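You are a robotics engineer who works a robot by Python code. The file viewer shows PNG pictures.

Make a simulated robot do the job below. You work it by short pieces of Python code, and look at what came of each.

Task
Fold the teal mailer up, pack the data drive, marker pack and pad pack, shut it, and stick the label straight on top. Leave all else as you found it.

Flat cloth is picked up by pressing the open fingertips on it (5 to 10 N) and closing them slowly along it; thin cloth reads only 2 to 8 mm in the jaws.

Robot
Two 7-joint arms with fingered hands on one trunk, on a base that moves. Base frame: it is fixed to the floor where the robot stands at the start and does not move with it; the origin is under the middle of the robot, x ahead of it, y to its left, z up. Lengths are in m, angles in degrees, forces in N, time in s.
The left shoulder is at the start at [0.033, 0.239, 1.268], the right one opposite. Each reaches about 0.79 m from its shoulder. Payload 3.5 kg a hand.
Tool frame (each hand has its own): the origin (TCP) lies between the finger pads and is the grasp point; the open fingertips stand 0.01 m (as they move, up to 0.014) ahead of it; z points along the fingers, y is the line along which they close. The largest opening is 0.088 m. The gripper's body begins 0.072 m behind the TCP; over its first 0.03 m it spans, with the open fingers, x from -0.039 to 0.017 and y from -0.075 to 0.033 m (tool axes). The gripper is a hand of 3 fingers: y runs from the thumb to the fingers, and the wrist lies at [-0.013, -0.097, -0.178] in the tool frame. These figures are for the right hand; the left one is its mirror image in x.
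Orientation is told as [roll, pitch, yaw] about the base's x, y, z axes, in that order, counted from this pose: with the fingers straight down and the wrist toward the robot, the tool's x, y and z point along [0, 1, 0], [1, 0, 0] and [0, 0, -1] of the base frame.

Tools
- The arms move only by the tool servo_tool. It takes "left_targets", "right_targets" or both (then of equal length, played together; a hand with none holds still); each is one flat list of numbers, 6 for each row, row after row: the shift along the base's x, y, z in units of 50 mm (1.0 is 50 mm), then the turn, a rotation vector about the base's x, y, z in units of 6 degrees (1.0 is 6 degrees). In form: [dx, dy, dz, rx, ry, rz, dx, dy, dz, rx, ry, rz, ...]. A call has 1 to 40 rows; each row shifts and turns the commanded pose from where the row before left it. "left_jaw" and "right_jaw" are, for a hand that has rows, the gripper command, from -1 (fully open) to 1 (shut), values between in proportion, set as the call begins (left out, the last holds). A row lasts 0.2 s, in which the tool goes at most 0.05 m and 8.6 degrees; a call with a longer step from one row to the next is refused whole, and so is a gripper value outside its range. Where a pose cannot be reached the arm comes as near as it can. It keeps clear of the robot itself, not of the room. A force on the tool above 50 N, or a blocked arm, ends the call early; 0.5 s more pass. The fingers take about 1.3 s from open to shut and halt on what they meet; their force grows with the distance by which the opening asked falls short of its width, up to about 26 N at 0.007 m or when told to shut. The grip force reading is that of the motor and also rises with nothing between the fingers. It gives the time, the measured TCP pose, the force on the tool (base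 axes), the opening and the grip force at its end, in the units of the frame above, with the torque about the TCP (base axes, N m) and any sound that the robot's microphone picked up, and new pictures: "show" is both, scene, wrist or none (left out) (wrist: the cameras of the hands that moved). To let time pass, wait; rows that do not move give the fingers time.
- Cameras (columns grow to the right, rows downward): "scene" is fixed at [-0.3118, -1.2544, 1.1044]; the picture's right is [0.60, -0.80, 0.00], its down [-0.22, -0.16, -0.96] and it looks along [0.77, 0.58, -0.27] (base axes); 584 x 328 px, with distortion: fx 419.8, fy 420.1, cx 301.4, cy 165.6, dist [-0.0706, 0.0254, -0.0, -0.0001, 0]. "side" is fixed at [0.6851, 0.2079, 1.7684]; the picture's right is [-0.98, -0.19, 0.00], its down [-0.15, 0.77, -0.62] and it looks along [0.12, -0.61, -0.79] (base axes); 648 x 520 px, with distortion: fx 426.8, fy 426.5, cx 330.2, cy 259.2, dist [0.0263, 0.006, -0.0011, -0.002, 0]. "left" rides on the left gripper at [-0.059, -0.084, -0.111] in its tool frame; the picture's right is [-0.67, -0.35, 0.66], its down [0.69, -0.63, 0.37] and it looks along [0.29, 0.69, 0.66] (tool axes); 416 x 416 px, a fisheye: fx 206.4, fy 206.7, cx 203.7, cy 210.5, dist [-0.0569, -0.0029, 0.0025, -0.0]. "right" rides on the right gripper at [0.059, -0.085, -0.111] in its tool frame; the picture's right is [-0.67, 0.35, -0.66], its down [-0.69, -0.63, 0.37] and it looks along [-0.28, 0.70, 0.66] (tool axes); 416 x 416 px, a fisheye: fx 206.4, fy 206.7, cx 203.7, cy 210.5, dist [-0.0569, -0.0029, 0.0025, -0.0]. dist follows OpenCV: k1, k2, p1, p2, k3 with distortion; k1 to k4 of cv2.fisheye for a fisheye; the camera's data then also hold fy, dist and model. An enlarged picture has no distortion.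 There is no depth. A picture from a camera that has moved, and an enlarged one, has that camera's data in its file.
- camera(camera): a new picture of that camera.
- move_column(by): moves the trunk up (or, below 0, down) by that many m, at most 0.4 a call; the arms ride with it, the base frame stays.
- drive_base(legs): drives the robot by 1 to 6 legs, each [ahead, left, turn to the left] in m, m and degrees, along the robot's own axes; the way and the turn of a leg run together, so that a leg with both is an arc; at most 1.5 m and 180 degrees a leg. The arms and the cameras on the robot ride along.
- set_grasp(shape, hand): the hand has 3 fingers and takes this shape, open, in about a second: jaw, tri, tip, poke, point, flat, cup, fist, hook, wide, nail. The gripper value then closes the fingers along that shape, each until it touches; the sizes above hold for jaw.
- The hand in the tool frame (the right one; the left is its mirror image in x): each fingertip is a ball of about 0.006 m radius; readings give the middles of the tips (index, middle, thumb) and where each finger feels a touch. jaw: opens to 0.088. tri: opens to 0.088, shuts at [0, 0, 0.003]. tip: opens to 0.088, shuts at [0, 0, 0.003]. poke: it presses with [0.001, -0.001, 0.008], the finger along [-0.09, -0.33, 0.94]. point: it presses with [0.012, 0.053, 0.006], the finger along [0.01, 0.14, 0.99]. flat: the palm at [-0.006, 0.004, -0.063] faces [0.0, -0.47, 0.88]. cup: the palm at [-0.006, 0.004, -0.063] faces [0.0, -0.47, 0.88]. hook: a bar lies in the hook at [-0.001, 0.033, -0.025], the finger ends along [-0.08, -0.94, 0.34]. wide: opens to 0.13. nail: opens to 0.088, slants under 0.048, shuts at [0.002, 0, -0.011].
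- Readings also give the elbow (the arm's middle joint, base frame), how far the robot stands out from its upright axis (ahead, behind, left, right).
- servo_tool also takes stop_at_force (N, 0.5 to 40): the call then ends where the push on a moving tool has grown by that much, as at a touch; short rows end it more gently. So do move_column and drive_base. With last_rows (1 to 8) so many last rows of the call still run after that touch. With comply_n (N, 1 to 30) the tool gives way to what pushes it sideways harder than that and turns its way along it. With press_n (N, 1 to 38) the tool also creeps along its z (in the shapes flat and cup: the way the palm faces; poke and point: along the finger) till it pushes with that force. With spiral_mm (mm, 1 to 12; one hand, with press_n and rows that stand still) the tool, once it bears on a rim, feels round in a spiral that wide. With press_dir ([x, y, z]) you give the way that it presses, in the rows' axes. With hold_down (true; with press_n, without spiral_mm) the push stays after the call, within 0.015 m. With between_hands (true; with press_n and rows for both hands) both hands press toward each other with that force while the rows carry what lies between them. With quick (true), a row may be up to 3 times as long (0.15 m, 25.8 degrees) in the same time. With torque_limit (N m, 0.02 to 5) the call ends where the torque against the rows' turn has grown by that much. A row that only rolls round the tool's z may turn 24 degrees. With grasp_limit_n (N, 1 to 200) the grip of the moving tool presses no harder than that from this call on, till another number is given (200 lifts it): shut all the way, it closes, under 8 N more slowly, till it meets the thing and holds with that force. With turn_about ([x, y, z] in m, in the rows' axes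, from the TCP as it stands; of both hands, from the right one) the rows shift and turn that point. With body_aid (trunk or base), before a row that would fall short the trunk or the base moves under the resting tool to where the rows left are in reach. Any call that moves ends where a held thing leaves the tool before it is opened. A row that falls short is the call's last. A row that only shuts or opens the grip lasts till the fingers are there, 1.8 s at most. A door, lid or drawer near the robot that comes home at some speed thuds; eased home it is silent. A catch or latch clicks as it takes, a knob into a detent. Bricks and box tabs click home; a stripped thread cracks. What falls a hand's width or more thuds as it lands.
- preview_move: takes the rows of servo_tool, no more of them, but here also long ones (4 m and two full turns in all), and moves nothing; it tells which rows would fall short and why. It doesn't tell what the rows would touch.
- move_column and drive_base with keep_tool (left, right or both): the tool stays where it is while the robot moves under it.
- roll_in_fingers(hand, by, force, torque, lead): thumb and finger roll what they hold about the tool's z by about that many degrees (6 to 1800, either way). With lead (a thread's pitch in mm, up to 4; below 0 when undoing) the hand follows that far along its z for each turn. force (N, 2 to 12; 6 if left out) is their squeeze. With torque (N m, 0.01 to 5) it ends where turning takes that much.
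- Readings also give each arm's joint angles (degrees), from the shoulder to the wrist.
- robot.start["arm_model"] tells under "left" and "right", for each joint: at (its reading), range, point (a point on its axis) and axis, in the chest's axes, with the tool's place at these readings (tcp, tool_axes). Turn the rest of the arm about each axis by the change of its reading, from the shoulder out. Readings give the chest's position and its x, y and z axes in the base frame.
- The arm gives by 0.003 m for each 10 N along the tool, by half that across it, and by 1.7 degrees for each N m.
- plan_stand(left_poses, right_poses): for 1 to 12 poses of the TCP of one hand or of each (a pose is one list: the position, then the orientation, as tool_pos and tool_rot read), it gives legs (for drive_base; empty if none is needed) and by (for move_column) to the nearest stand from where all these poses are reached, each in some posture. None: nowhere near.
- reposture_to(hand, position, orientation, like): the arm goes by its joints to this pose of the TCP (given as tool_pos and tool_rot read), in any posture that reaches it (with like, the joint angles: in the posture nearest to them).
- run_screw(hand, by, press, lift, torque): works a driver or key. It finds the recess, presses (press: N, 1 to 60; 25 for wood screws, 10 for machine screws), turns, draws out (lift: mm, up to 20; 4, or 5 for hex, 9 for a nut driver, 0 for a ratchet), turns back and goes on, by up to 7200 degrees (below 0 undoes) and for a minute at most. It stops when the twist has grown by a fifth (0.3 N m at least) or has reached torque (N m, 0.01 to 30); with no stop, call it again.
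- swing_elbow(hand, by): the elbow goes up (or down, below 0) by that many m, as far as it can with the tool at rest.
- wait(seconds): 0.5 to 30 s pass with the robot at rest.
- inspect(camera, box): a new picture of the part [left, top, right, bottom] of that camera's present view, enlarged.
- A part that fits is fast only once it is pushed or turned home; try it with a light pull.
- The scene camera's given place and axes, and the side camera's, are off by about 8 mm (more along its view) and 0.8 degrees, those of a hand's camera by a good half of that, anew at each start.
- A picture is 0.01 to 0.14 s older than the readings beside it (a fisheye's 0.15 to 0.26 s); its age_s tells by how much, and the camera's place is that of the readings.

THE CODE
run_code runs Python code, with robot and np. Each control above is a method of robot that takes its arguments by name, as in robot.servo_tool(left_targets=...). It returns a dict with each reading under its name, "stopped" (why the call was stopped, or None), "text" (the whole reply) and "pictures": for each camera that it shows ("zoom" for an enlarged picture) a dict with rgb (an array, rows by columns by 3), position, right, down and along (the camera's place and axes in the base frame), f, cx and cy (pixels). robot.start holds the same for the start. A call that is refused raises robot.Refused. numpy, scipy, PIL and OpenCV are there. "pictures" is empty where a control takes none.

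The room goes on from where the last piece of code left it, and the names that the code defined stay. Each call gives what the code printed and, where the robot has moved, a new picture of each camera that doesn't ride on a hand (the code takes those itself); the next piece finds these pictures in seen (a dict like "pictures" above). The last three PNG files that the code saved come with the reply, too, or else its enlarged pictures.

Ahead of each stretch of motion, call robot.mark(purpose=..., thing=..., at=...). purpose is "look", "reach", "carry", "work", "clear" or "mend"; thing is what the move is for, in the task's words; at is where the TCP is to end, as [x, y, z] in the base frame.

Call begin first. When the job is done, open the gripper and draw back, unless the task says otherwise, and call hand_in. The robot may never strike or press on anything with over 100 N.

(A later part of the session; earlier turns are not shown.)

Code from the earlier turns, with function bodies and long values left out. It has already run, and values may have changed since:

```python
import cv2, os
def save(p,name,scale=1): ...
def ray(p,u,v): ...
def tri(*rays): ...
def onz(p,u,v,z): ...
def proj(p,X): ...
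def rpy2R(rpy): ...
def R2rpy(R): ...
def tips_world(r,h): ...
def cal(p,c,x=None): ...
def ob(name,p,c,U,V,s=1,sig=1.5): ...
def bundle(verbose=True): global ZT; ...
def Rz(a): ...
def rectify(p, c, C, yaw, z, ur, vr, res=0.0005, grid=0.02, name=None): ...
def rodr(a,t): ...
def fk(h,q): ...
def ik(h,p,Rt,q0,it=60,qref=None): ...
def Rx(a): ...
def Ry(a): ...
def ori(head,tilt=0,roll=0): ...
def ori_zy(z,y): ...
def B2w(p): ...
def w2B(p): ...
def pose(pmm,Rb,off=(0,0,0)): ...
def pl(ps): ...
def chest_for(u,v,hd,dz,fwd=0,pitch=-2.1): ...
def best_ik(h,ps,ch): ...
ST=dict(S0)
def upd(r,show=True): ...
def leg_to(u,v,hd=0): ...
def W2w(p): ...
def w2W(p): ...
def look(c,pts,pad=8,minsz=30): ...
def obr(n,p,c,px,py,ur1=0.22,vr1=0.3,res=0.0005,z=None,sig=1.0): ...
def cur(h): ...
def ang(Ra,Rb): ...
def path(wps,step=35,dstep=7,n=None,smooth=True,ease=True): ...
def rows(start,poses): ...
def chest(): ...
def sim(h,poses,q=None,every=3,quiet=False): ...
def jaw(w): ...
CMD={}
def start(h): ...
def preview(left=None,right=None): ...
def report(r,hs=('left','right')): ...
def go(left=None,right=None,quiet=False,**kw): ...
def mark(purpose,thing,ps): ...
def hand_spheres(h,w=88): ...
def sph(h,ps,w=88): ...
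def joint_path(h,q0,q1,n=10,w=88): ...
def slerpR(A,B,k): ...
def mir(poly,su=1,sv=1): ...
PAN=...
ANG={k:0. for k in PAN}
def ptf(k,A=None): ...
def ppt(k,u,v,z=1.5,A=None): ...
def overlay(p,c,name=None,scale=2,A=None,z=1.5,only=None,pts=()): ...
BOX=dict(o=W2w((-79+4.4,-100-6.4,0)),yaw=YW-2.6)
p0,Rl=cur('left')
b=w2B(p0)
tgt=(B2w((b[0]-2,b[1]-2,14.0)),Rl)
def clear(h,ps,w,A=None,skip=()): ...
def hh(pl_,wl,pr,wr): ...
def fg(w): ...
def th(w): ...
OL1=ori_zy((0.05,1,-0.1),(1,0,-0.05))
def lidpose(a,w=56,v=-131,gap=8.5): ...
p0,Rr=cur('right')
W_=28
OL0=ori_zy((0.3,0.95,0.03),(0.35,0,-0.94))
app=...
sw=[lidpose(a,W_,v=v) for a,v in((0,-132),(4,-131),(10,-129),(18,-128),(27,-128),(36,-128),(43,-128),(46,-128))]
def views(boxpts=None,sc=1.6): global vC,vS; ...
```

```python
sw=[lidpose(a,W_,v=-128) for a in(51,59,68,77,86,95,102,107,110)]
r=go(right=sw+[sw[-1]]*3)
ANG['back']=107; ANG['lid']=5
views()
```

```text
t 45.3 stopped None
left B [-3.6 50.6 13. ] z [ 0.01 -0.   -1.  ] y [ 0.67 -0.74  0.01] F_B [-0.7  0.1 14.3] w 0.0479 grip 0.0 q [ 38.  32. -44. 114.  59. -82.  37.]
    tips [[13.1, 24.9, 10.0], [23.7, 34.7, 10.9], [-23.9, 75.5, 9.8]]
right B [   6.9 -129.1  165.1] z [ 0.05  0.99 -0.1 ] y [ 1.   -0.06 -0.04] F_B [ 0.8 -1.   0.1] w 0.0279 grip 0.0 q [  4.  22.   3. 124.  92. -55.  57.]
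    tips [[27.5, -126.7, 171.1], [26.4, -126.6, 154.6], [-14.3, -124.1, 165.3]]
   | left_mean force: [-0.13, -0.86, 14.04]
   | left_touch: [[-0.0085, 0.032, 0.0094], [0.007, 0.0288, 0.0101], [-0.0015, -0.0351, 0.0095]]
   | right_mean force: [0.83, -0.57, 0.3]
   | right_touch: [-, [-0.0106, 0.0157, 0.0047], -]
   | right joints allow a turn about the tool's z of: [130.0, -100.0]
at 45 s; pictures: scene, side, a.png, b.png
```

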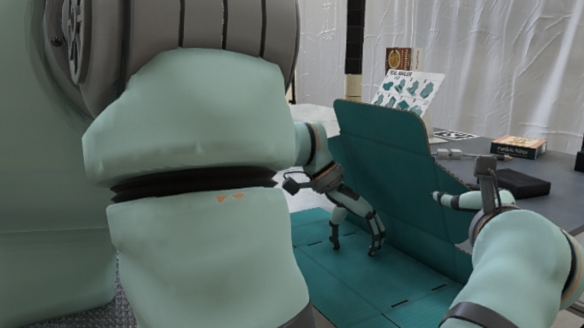

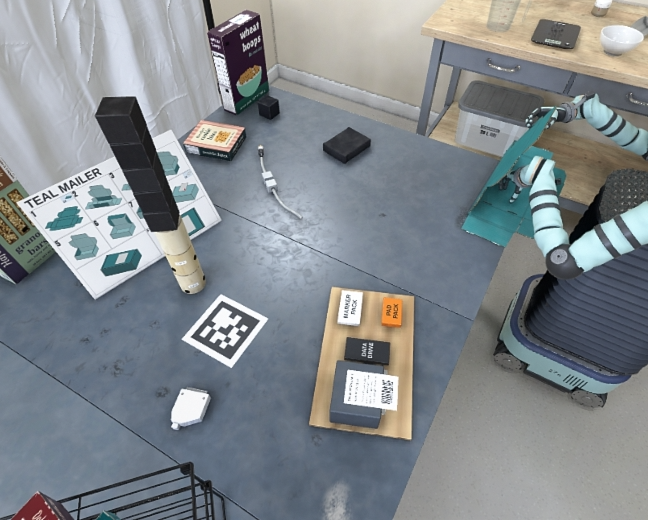

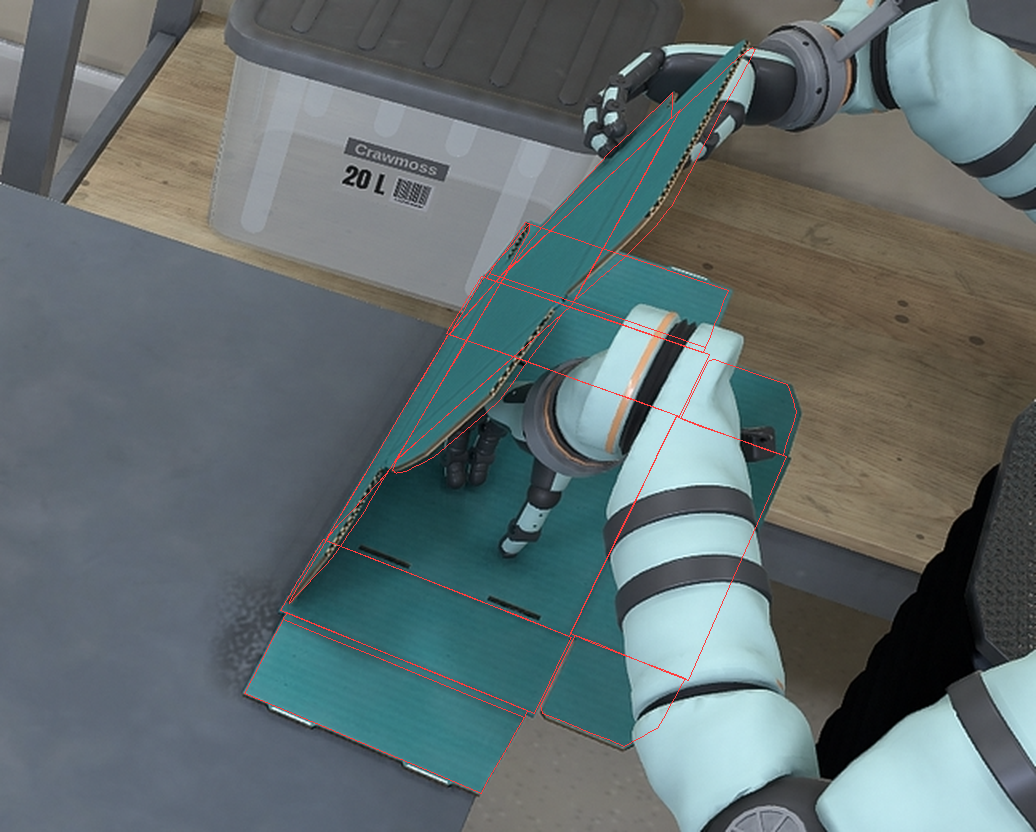

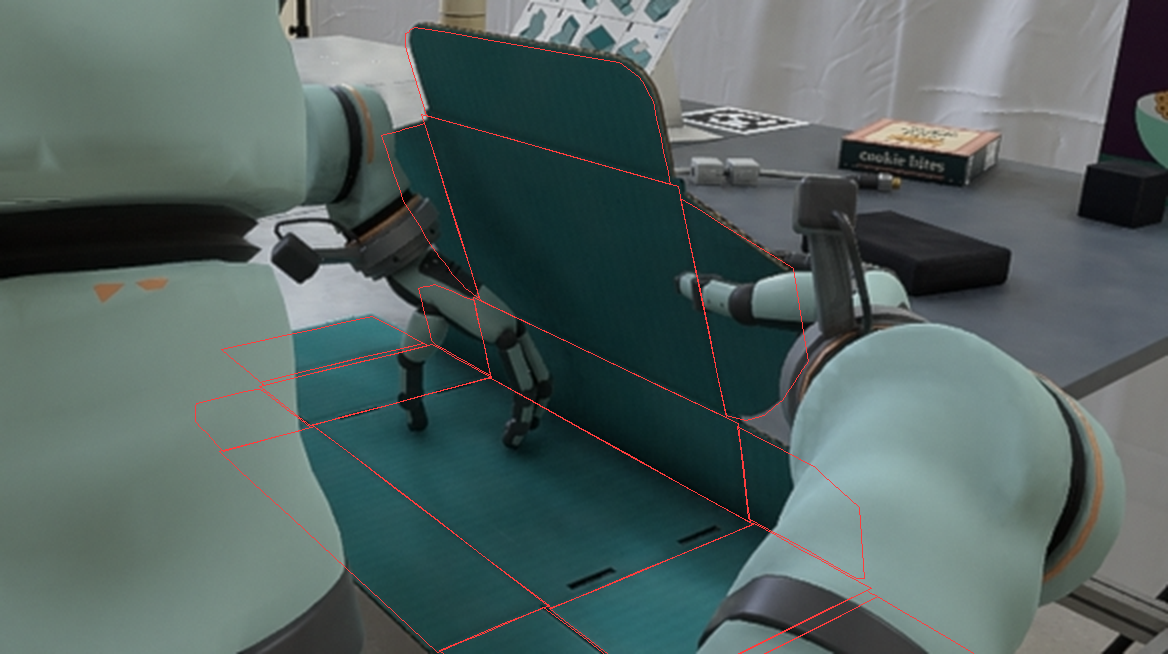

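```python
mark('clear','teal mailer back wall',lidpose(88,50,v=-135))
bk=[lidpose(a,w,v=v) for a,w,v in((107,32,-128),(102,40,-129),(96,48,-131),(91,50,-133),(88,50,-135))]
r=go(right=bk+[bk[-1]]*2,right_jaw=jaw(50))
ANG['back']=90; ANG['lid']=0
views()
```

```text
t 47.2 stopped None
left B [-4.1 50.5 13. ] z [ 0.01 -0.   -1.  ] y [ 0.68 -0.74  0.01] F_B [-0.1 -0.3 11.9] w 0.0457 grip 0.1 q [ 38.  32. -44. 114.  59. -82.  37.]
    tips [[12.6, 24.8, 10.0], [24.1, 34.9, 10.3], [-24.9, 70.2, 10.3]]
right B [  61.1 -135.8  177.3] z [ 0.07  1.   -0.06] y [ 0.97 -0.09 -0.24] F_B [ 0.8 -0.2 -0.1] w 0.0504 grip 0.0 q [ 14.  26.   2. 117.  88. -59.  76.]
    tips [[93.0, -134.7, 174.2], [89.6, -135.6, 160.9], [30.0, -130.4, 184.7]]
   | left_mean force: [0.08, -0.4, 12.75]
   | left_touch: [-, [0.0069, 0.0293, 0.0099], -]
   | right_mean force: [0.86, -0.69, -0.33]
   | right_touch: [-, [-0.0098, 0.0262, 0.0033], -]
   | right joints allow a turn about the tool's z of: [110.0, -110.0]
at 47 s; pictures: scene, side, a.png, b.png
```

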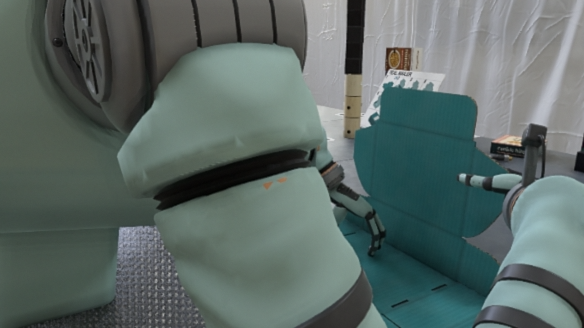

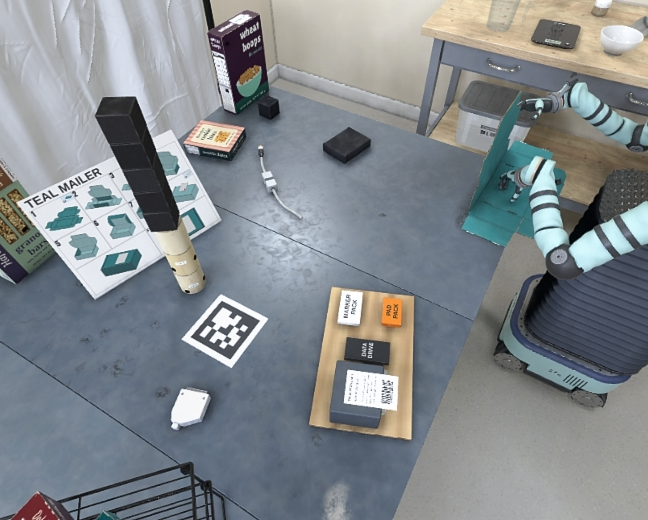

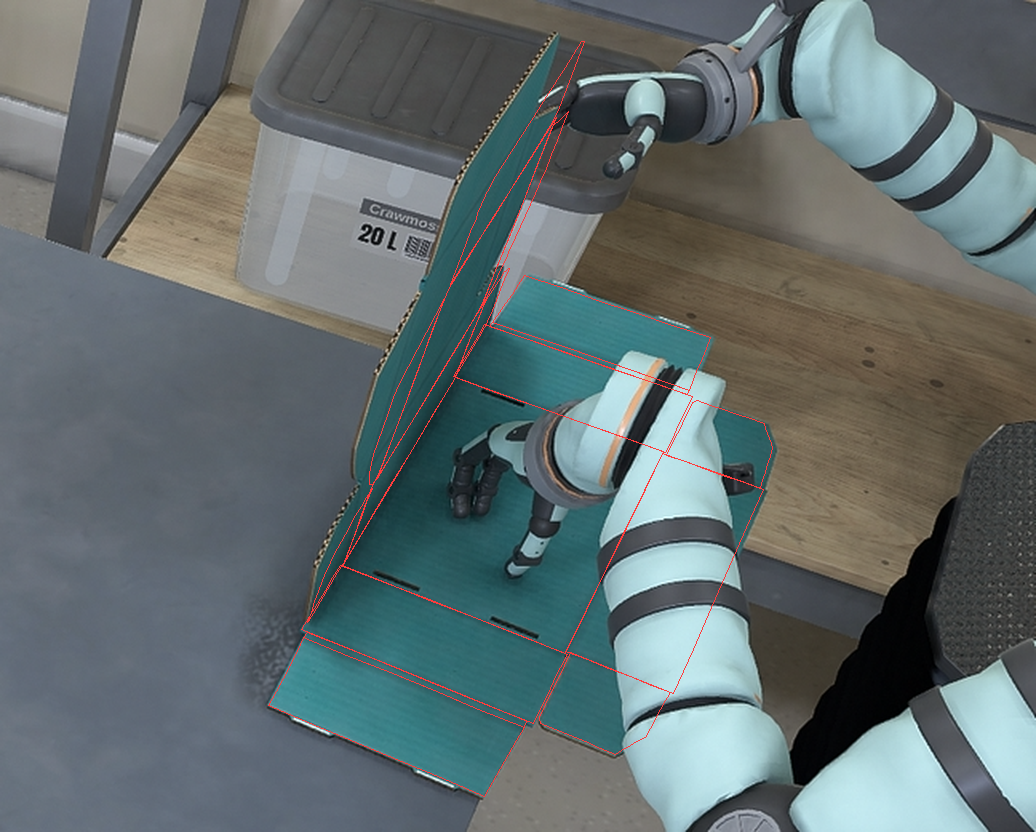

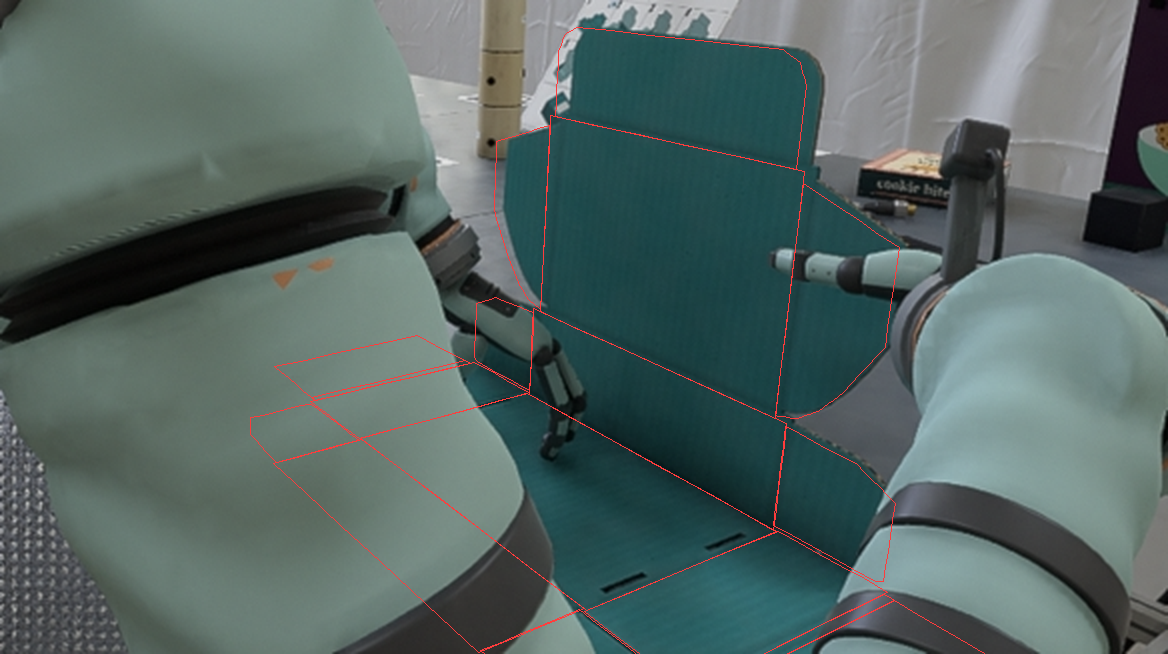

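```python
r=upd(robot.wait(seconds=3),False); report(r)
def meanF(h):
    import re
    for l in ST['text'].split('\n'):
        if l.startswith(h+'_mean force'): return np.array(eval(l.split(':')[1]))@Rz(BOX['yaw'])
    return np.array(ST[h+'_force'])@Rz(BOX['yaw'])
print(meanF('right'),meanF('left'))
ANG['back']=85.5; ANG['lid']=2
vS=look('side',[B2w(ppt(k,a,b)) for k in('lid','flap','bearL','bearR','dustL') for a,b in PAN[k][2]]); overlay(vS,'side','a.png',2)
Lp=robot.camera(camera='left')['pictures']['left']; overlay(Lp,'left','b.png',2)
Rp=robot.camera(camera='right')['pictures']['right']; overlay(Rp,'right','c.png',2)
```

```text
t 50.2 stopped None
left B [-3.8 51.2 13.4] z [ 0.01 -0.   -1.  ] y [ 0.68 -0.74  0.01] F_B [-0.8 -0.1 15.5] w 0.0495 grip 0.0 q [ 38.  33. -44. 114.  59. -82.  37.]
    tips [[12.9, 25.5, 10.4], [22.9, 35.4, 10.8], [-24.2, 74.6, 10.9]]
right B [  60.8 -135.6  177.4] z [ 0.07  1.   -0.06] y [ 0.97 -0.09 -0.23] F_B [ 0.7 -0.1 -0.1] w 0.0507 grip 0.2 q [ 14.  26.   2. 117.  88. -59.  76.]
    tips [[92.7, -134.5, 174.4], [89.0, -135.7, 161.1], [29.7, -130.2, 184.8]]
   | left_mean force: [-0.15, -0.62, 14.36]
   | left_touch: [-, [0.0071, 0.0296, 0.0104], [-0.0026, -0.0353, 0.0095]]
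   | right_mean force: [0.75, -0.27, -0.09]
   | right_touch: [-, [-0.0097, 0.0258, 0.0034], -]
[ 0.7967  0.0271 -0.09  ] [ 0.0904 -0.6314 14.36  ]
at 50 s; pictures: scene, side, a.png, b.png, c.png
```

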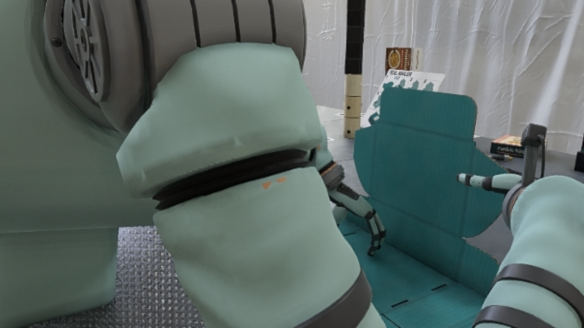

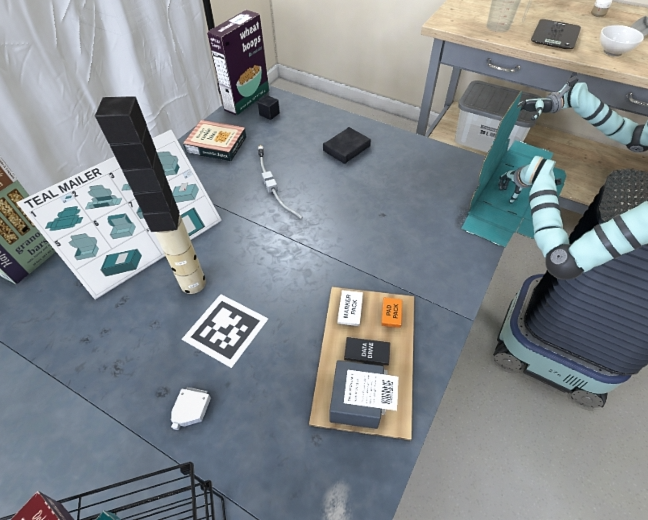

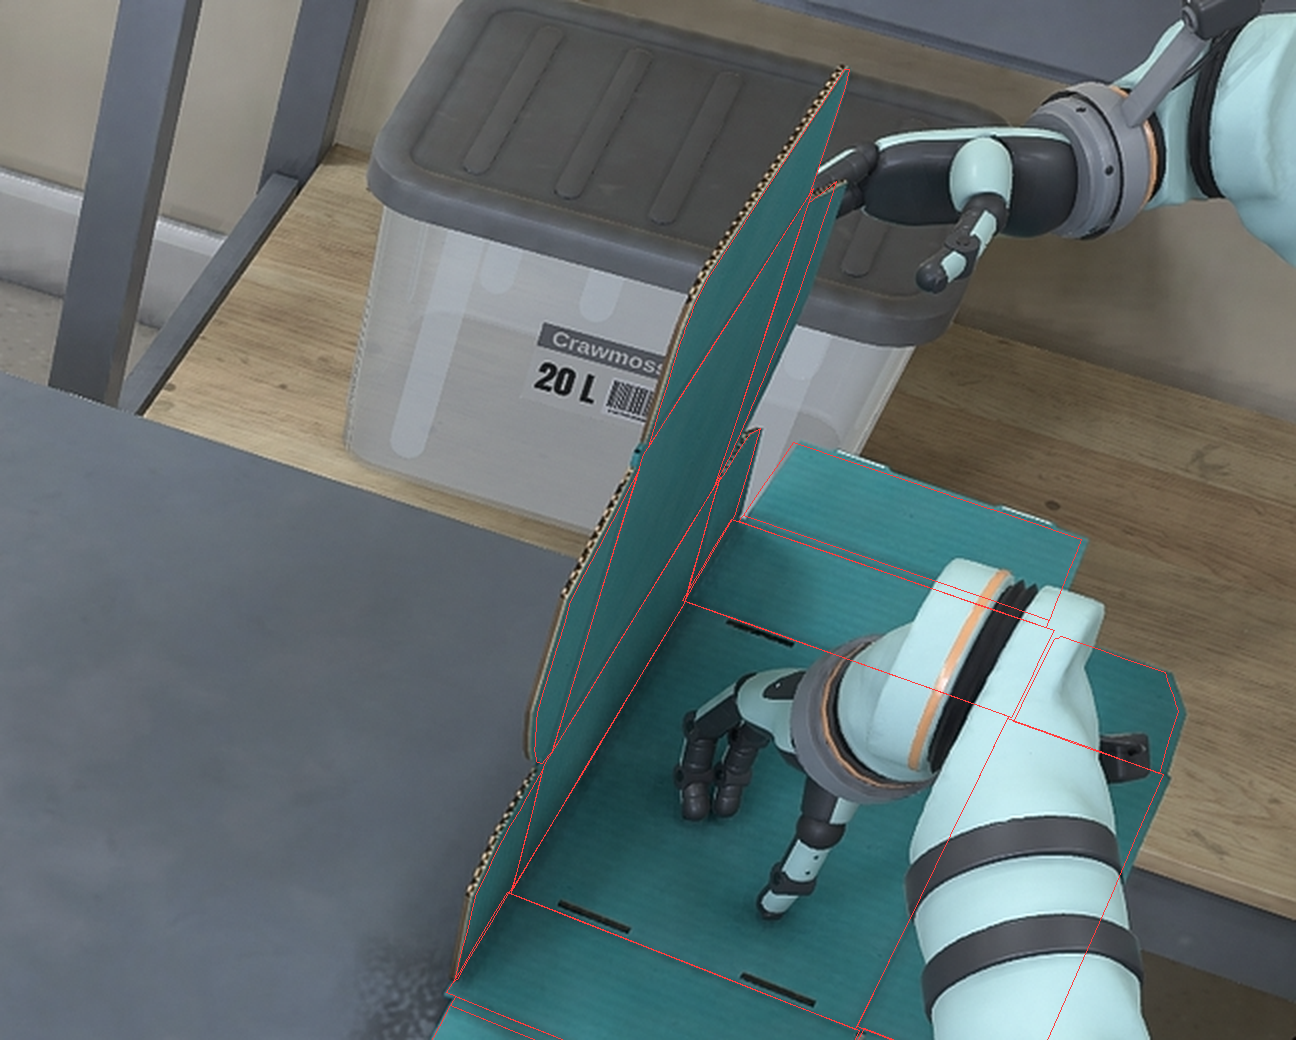

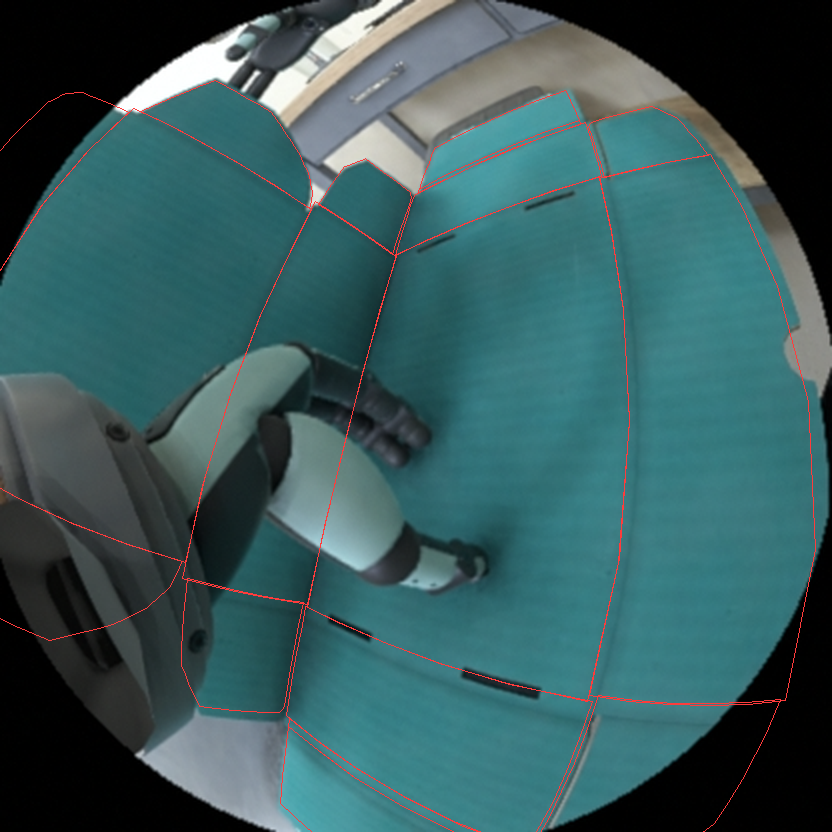

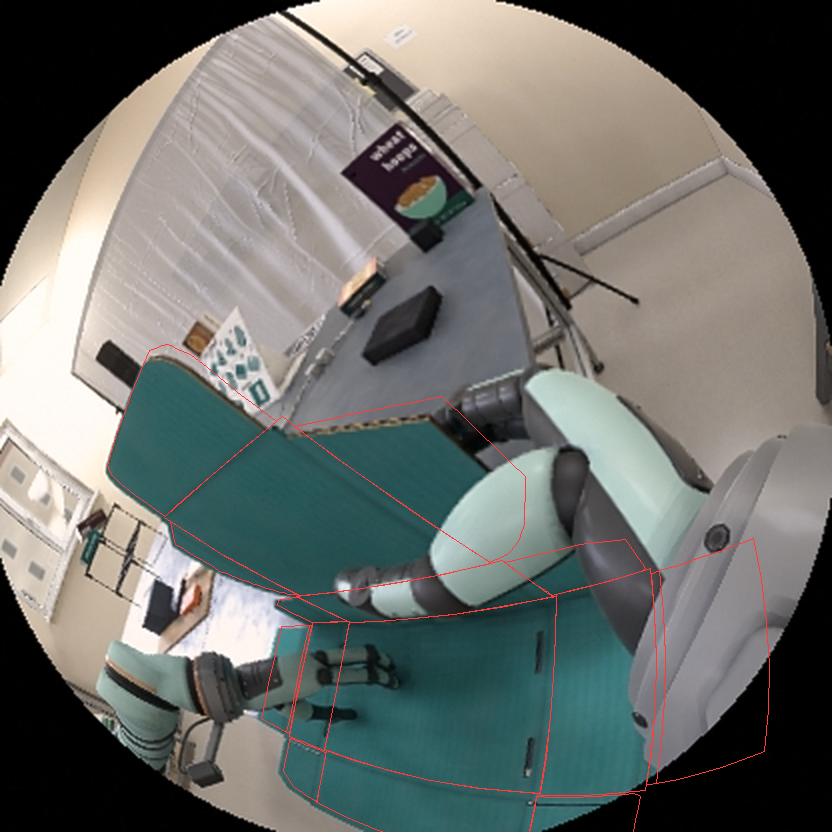

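```python
for i in range(3):
    r=upd(robot.wait(seconds=4),False); print(r['t'],meanF('right'),meanF('left'),r['right_ft_torque'],r.get('right_touch'))
vS2=look('side',[B2w(ppt(k,a,b)) for k in('lid','flap','bearL','bearR','dustL') for a,b in PAN[k][2]]); overlay(vS2,'side','a.png',2)
```

```text
54.2 [ 0.676   0.0328 -0.17  ] [-0.866 -0.69  14.42 ] [-0.02, 0.03, -0.06] [None, [-0.0102, 0.0266, 0.0028], None]
58.2 [ 0.7335  0.0235 -0.08  ] [-1.2976  0.419  14.77  ] [0.01, 0.0, 0.0] [None, [-0.0101, 0.0264, 0.0023], None]
62.2 [ 0.9265 -0.0826 -0.01  ] [-1.3001 -0.3033 14.54  ] [0.02, -0.01, -0.01] [None, [-0.0106, 0.0262, 0.0037], None]
at 62 s; pictures: scene, side, a.png
```

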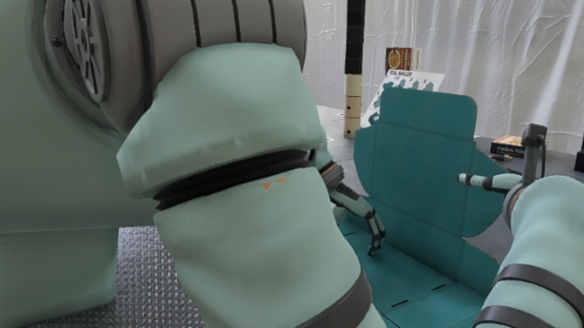

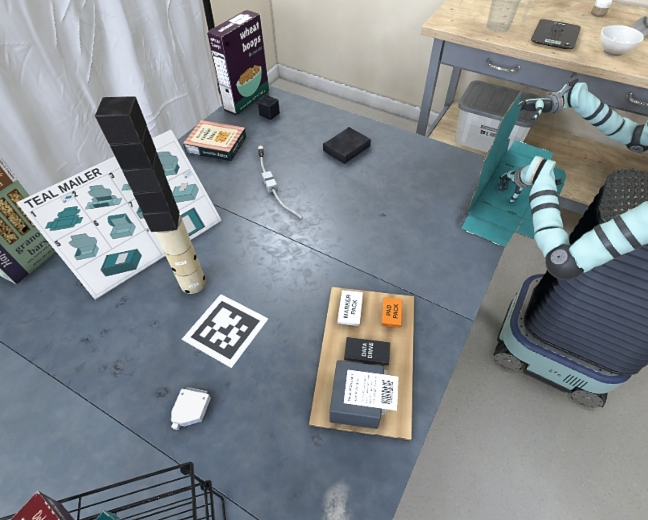

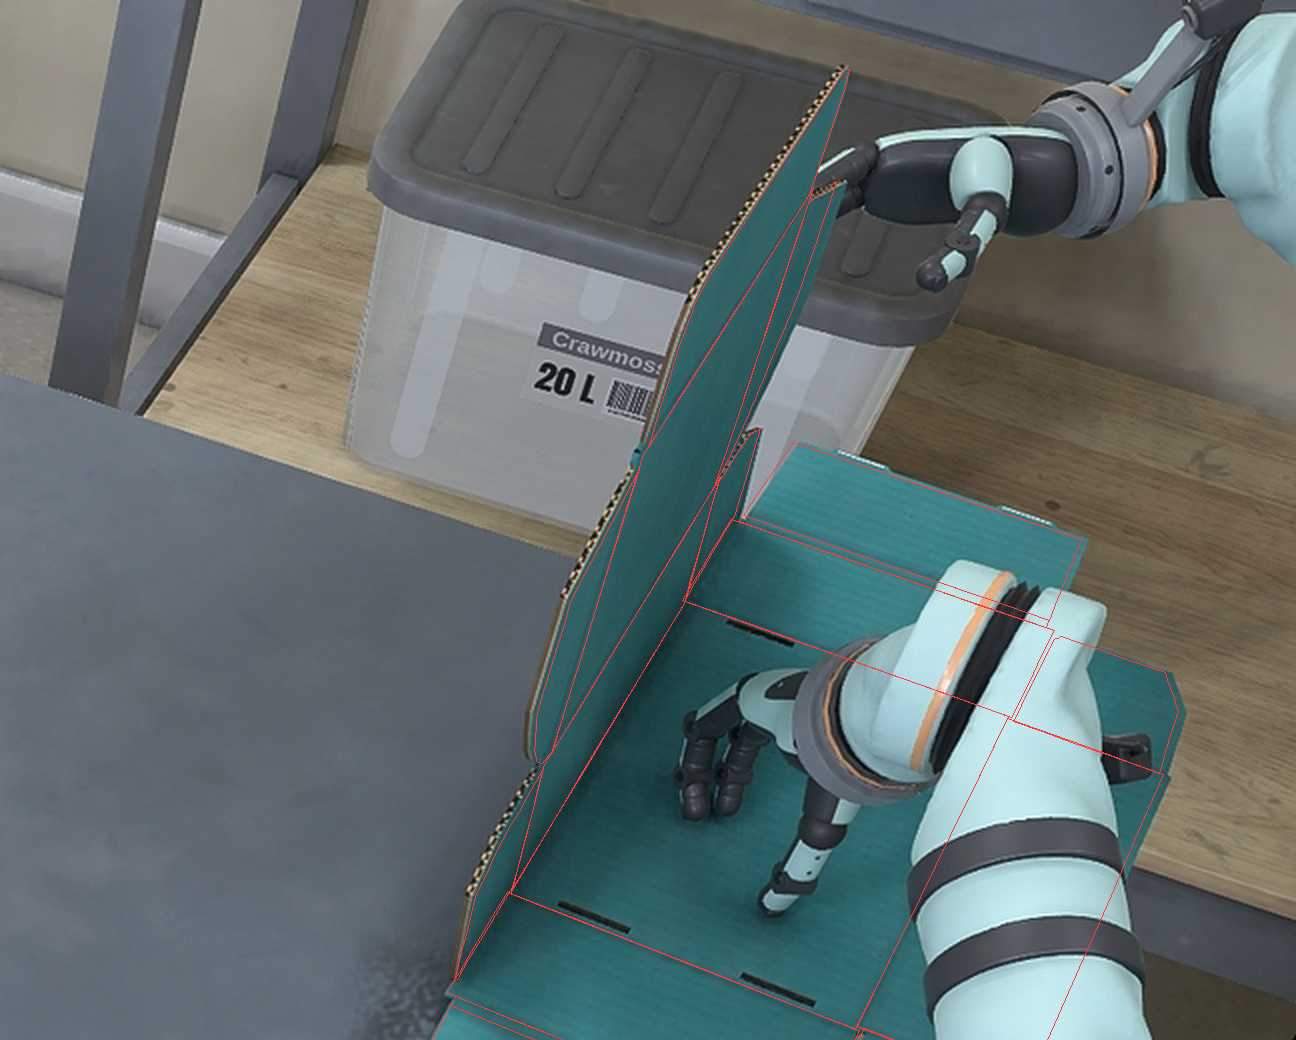

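```python
mark('mend','teal mailer back wall',lidpose(48,70,v=-138))
bk=[lidpose(a,w,v=v) for a,w,v in((85,54,-136),(78,62,-137),(70,68,-138),(62,70,-138),(55,70,-138),(50,70,-138),(48,70,-138))]
r=go(right=bk+[bk[-1]]*1,right_jaw=jaw(70))
ANG['back']=55; ANG['lid']=0
views()
```

```text
t 64.3 stopped None
left B [-4.  50.6 13.7] z [ 0.01  0.   -1.  ] y [ 0.68 -0.74  0.  ] F_B [ 0.2  0.6 12.7] w 0.0481 grip 0.0 q [ 38.  33. -44. 114.  59. -83.  38.]
    tips [[12.7, 24.9, 10.6], [23.4, 33.8, 10.0], [-24.7, 72.4, 11.0]]
right B [ 163.6 -136.1  145.8] z [0.17 0.98 0.01] y [ 0.76 -0.13 -0.63] F_B [-0.3  0.1 -1.4] w 0.071 grip 0.0 q [ 30.  27.  -2.  94.  87. -65. 101.]
    tips [[198.9, -139.2, 123.9], [189.3, -138.1, 111.6], [131.9, -128.3, 172.9]]
   | left_touch: [-, [0.0072, 0.03, 0.0086], -]
   | right joints allow a turn about the tool's z of: [90.0, -120.0]
at 64 s; pictures: scene, side, a.png, b.png
```

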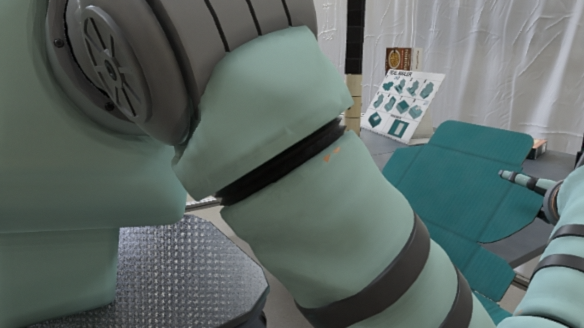

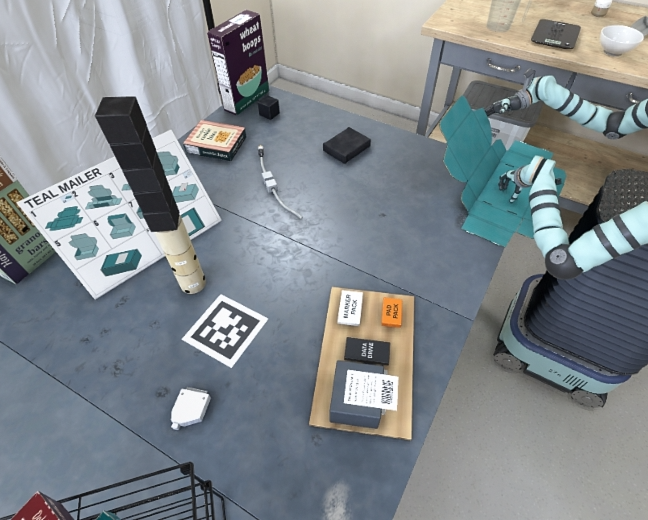

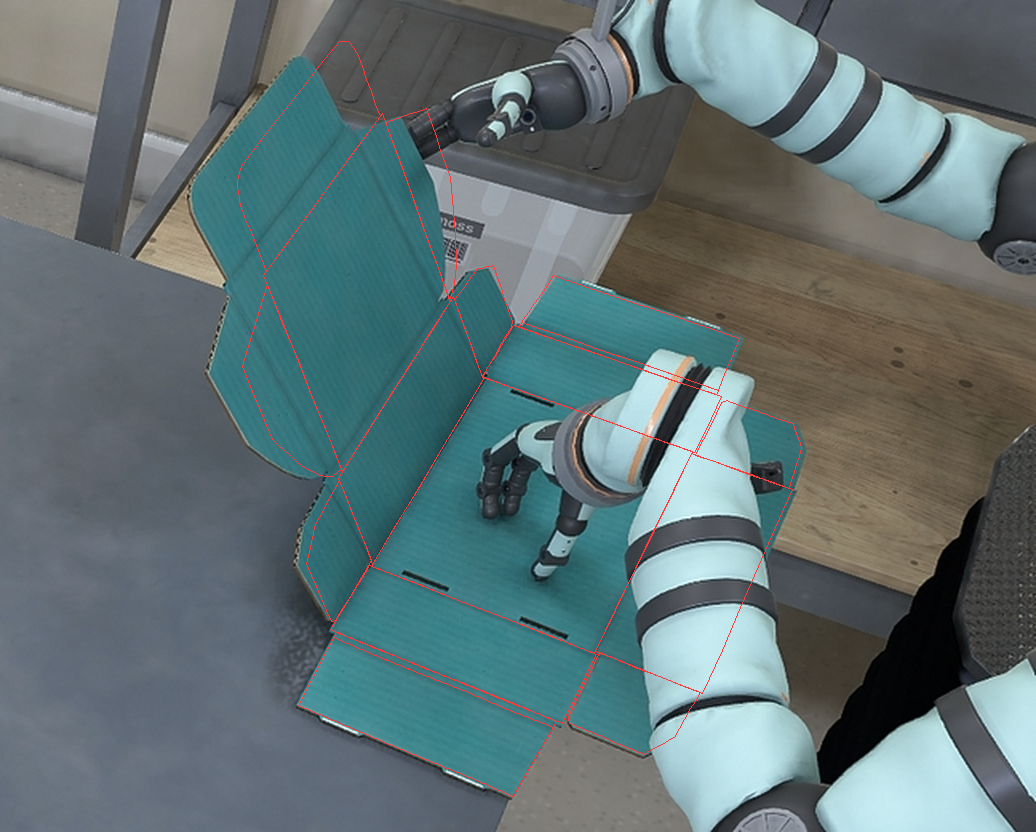

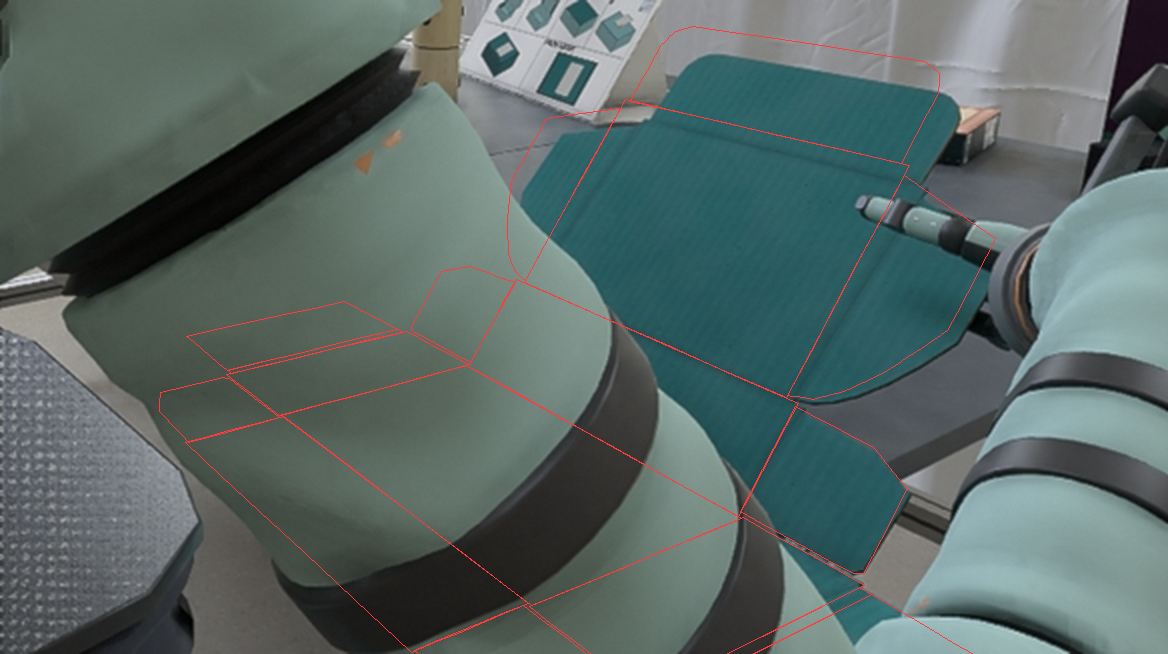

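```python
for i in range(2):
    r=upd(robot.wait(seconds=3),False); print(r['t'],meanF('right'),r.get('right_touch'))
def teal(im):
    a=np.asarray(im).astype(float); s=a.sum(-1)+1e-6
    return ((a[...,1]+a[...,2])/2-a[...,0])/s*3
ANG['back']=49.5; ANG['lid']=-2.5
vS=look('side',[B2w(ppt(k,a,b)) for k in('lid','flap','bearL','bearR','dustL') for a,b in PAN[k][2]]); overlay(vS,'side','a.png',2)
vR=robot.inspect(camera='right',box=[150,150,300,300])['pictures']['zoom']; overlay(vR,'right','b.png',2)
```

```text
67.3 [ 0.1838 -0.0559  0.06  ] [[0.0067, 0.0337, -0.0246], None, None]
70.3 [ 0.0294 -0.2897 -0.1   ] None
at 70 s; pictures: scene, side, a.png, b.png
```

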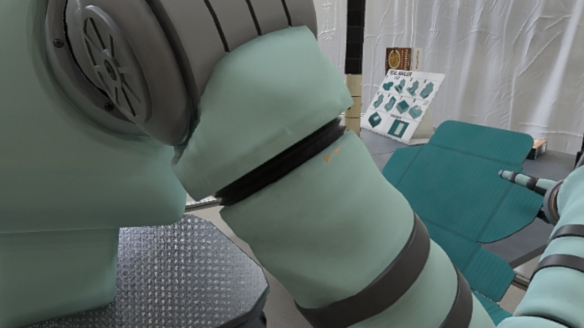

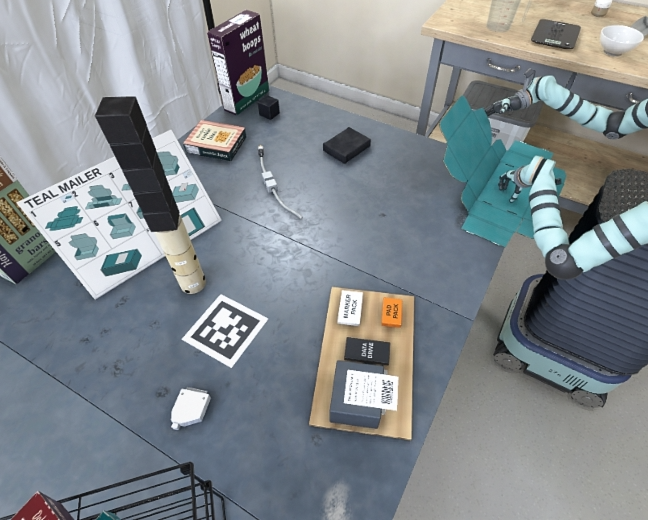

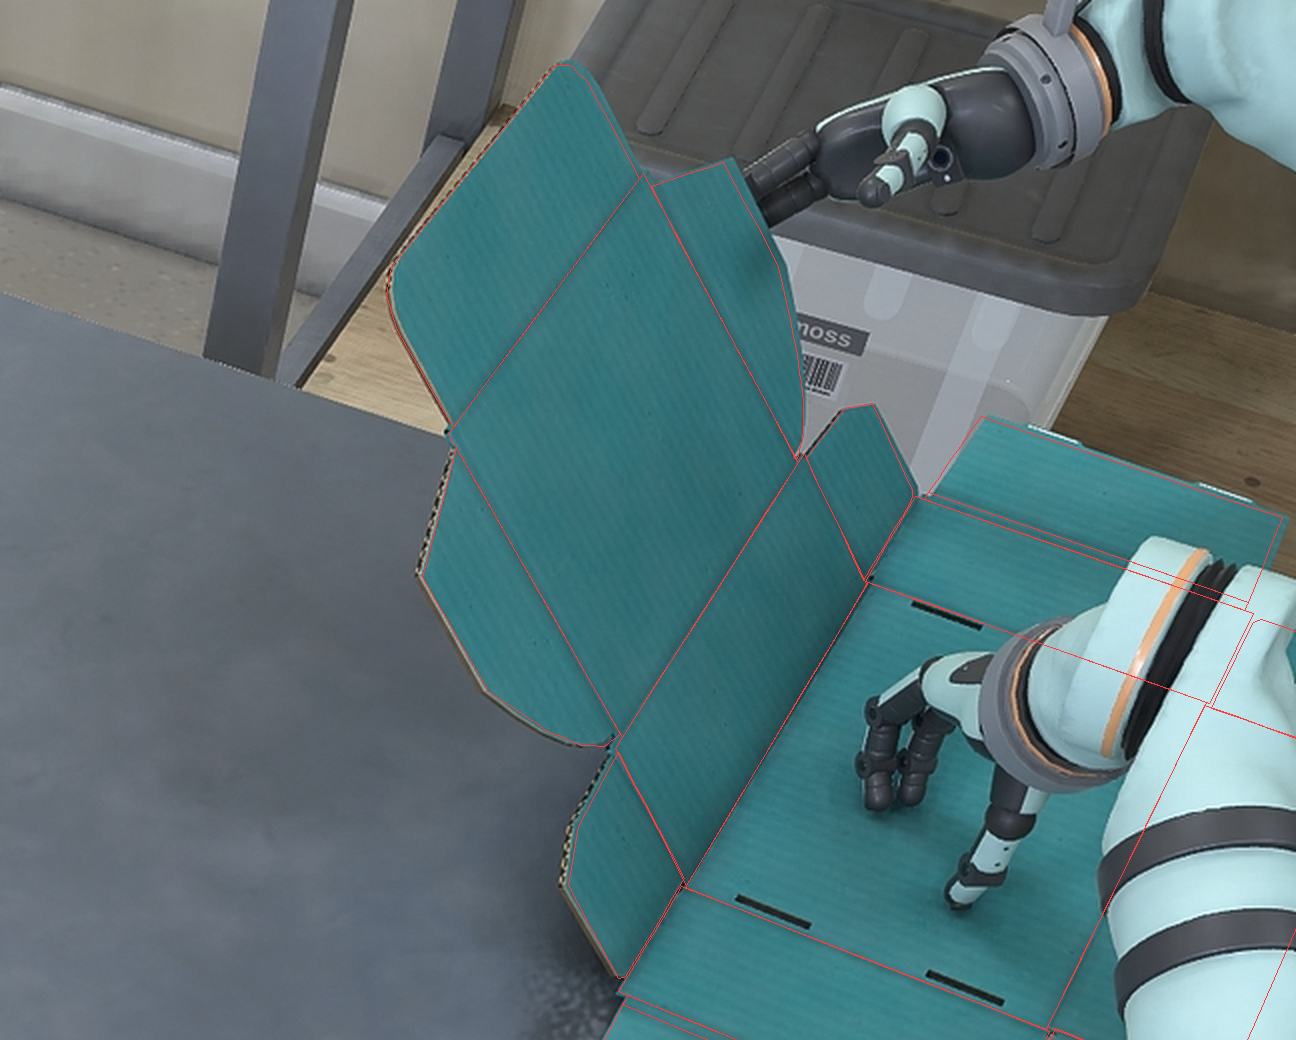

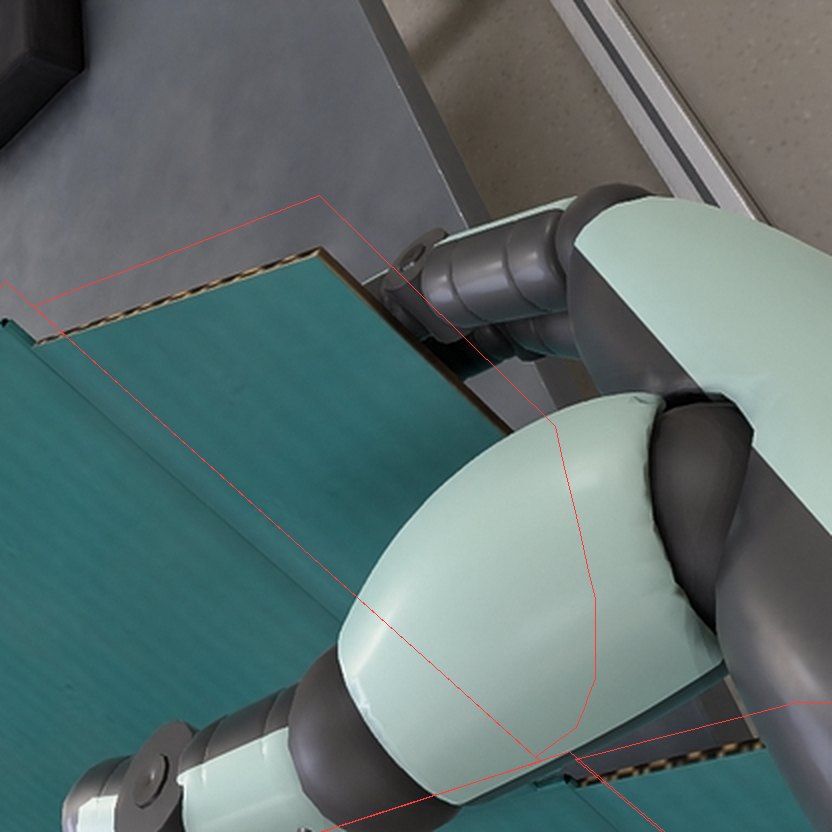

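```python
Rlb=Rz(-BOX['yaw'])@rpy2R([0,0,ST['left_tool_rot'][2]])
hold2=pose((-12,236,14.5),Rlb)
OL2=ori_zy((0.0,1,-0.25),(0.75,0,0.66))
def lidpose(a,w=56,v=-131,gap=8.5):
    R=slerpR(OL0,OL1,np.clip(a/105,0,1)) if a<=105 else slerpR(OL1,OL2,(a-105)/45)
    return pose(ppt('back',243,v,1.5-gap,{**ANG,'back':a,'lid':0}),R,fg(w))
for a in(110,130,145,155): 
    A={**ANG,'back':a,'lid':3}; print(a,clear('left',hold2,47,A,skip=('inL','spL','outL')),clear('right',lidpose(a,30,v=-128),30,{**A,'lid':0}))
sw=[lidpose(a,w,v=v) for a,w,v in((50,60,-136),(55,45,-133),(63,34,-130),(72,30,-128),(81,30,-128),(90,30,-128),(99,30,-128),(107,30,-128),(114,30,-128),(121,30,-128),(128,30,-128),(135,30,-128),(141,30,-128),(145,30,-128),(147,30,-128))]
preview(right=sw); sim('right',sw)
lp=path([cur('left'),pose((-5,70,36),Rlb),pose((-11,215,36),Rlb),hold2],step=40)
preview(left=lp)
```

```text
110 {'table': (5, 12), 'bearL': (37, 28), 'dustL': (70, 22)} {'dustR': (-1, 23), 'lid': (16, 12), 'flap': (49, 12)}
130 {'table': (5, 12), 'bearL': (24, 28), 'dustL': (48, 22)} {'dustR': (-1, 23), 'lid': (15, 12), 'flap': (49, 12)}
145 {'table': (5, 12), 'bearL': (19, 17), 'dustL': (45, 22)} {'dustR': (-1, 23), 'lid': (15, 12), 'inR': (47, 44)}
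155 {'table': (5, 12), 'bearL': (18, 17), 'dustL': (50, 19)} {'dustR': (-1, 23), 'lid': (15, 12), 'inR': (28, 44)}
every row is in reach
right fingertips at the last pose, as now bent (base frame): [[0.188, -1.076, 0.877], [0.195, -1.082, 0.865], [0.125, -1.064, 0.824]]
right 2 e0.000 m44 [ 27.  27.  -1. 100.  86. -61.  92.] elbowB [-238. -357.  106.]
right 5 e0.000 m28 [ 14.  26.   1. 116.  88. -56.  74.] elbowB [-304. -366.   88.]
right 8 e0.000 m22 [  1.  23.   2. 122. 101. -51.  38.] elbowB [-377. -359.   78.]
right 11 e0.000 m27 [ -6.  15.   5. 117. 123. -63.  -1.] elbowB [-423. -321.   70.]
right 14 e0.000 m32 [ -8.  10.   8. 111. 132. -76. -16.] elbowB [-432. -298.   66.]
every row is in reach
left fingertips at the last pose, as now bent (base frame): [[0.359, -0.784, 0.764], [0.372, -0.779, 0.764], [0.342, -0.727, 0.764]]
at 70 s; pictures: scene, side
```

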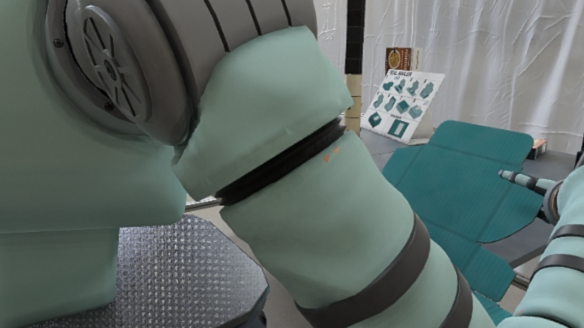

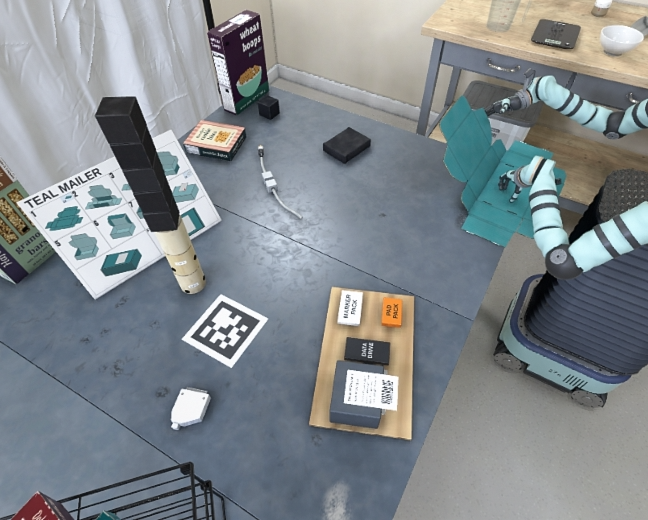

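```python
def unpress(h):
    p,R=cur(h); F=np.array(ST[h+'_force']); f=max(0,-(F@R[:,2])); CMD[h]=(p+R[:,2]*0.00035*f,R)
hold2=pose((-10,230,15),Rlb)
lp=path([cur('left'),pose((-5,68,34),Rlb),pose((-10,210,34),Rlb),hold2],step=40)
mark('mend','teal mailer',hold2)
unpress('left'); go(left=lp,quiet=True)
r=go(left=[cur('left')]*4,press_n=20,hold_down=True)
mark('work','teal mailer back wall',sw[-1])
r=go(right=sw[:12]+[sw[11]]*3,right_jaw=jaw(30)); print(meanF('right'))
ANG['back']=132; ANG['lid']=5
views()
```

```text
t 73.5 stopped None
left B [ -9.4 231.1  13.2] z [ 0. -0. -1.] y [ 0.68 -0.74  0.01] F_B [-0.1  0.4 19.8] w 0.0476 grip 0.2 q [ 23.  58. -28. 116.  79. -65.  10.]
    tips [[6.4, 206.9, 10.1], [17.5, 216.3, 10.2], [-30.0, 253.8, 11.0]]
right B [ 163.2 -135.3  147.1] z [0.17 0.99 0.01] y [ 0.77 -0.13 -0.63] F_B [ 0.6  0.2 -0.2] w 0.0706 grip 0.0 q [ 31.  27.  -2.  94.  87. -64. 101.]
    tips [[198.6, -138.5, 125.2], [189.0, -137.4, 112.9], [131.5, -127.5, 174.1]]
   | left_mean force: [1.13, 0.96, 17.57]
   | left_touch: [[-0.0073, 0.031, 0.0099], [0.0089, 0.0291, 0.0104], [-0.0028, -0.0351, 0.009]]
   | right_mean force: [0.12, -0.1, 0.03]
   | left joints allow a turn about the tool's z of: [250.0, -130.0]
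t 77.6 stopped None
left B [ -9.3 231.   13.3] z [ 0.01  0.   -1.  ] y [ 0.68 -0.74  0.  ] F_B [-1.   0.4 19.7] w 0.0478 grip 0.1 q [ 23.  58. -28. 116.  78. -65.  10.]
    tips [[7.6, 205.5, 10.2], [17.6, 216.2, 10.3], [-29.8, 253.8, 11.1]]
right B [ -54.9 -131.6  118.1] z [ 0.    0.98 -0.19] y [0.9  0.08 0.44] F_B [ 0.8 -0.6  0.7] w 0.03 grip 0.2 q [ -6.  13.   6. 117. 122. -65.   0.]
    tips [[-38.7, -125.9, 131.4], [-32.7, -128.5, 118.7], [-75.1, -130.7, 107.7]]
   | left_mean force: [-1.25, 1.39, 19.57]
   | left_touch: [-, [0.0069, 0.0289, 0.0098], [-0.0043, -0.034, 0.0106]]
   | right_mean force: [0.48, 0.0, 1.05]
   | right_touch: [-, [-0.0099, 0.016, 0.0043], -]
   | right joints allow a turn about the tool's z of: [170.0, -60.0]
[0.4458 0.1779 1.05  ]
at 78 s; pictures: scene, side, a.png, b.png
```

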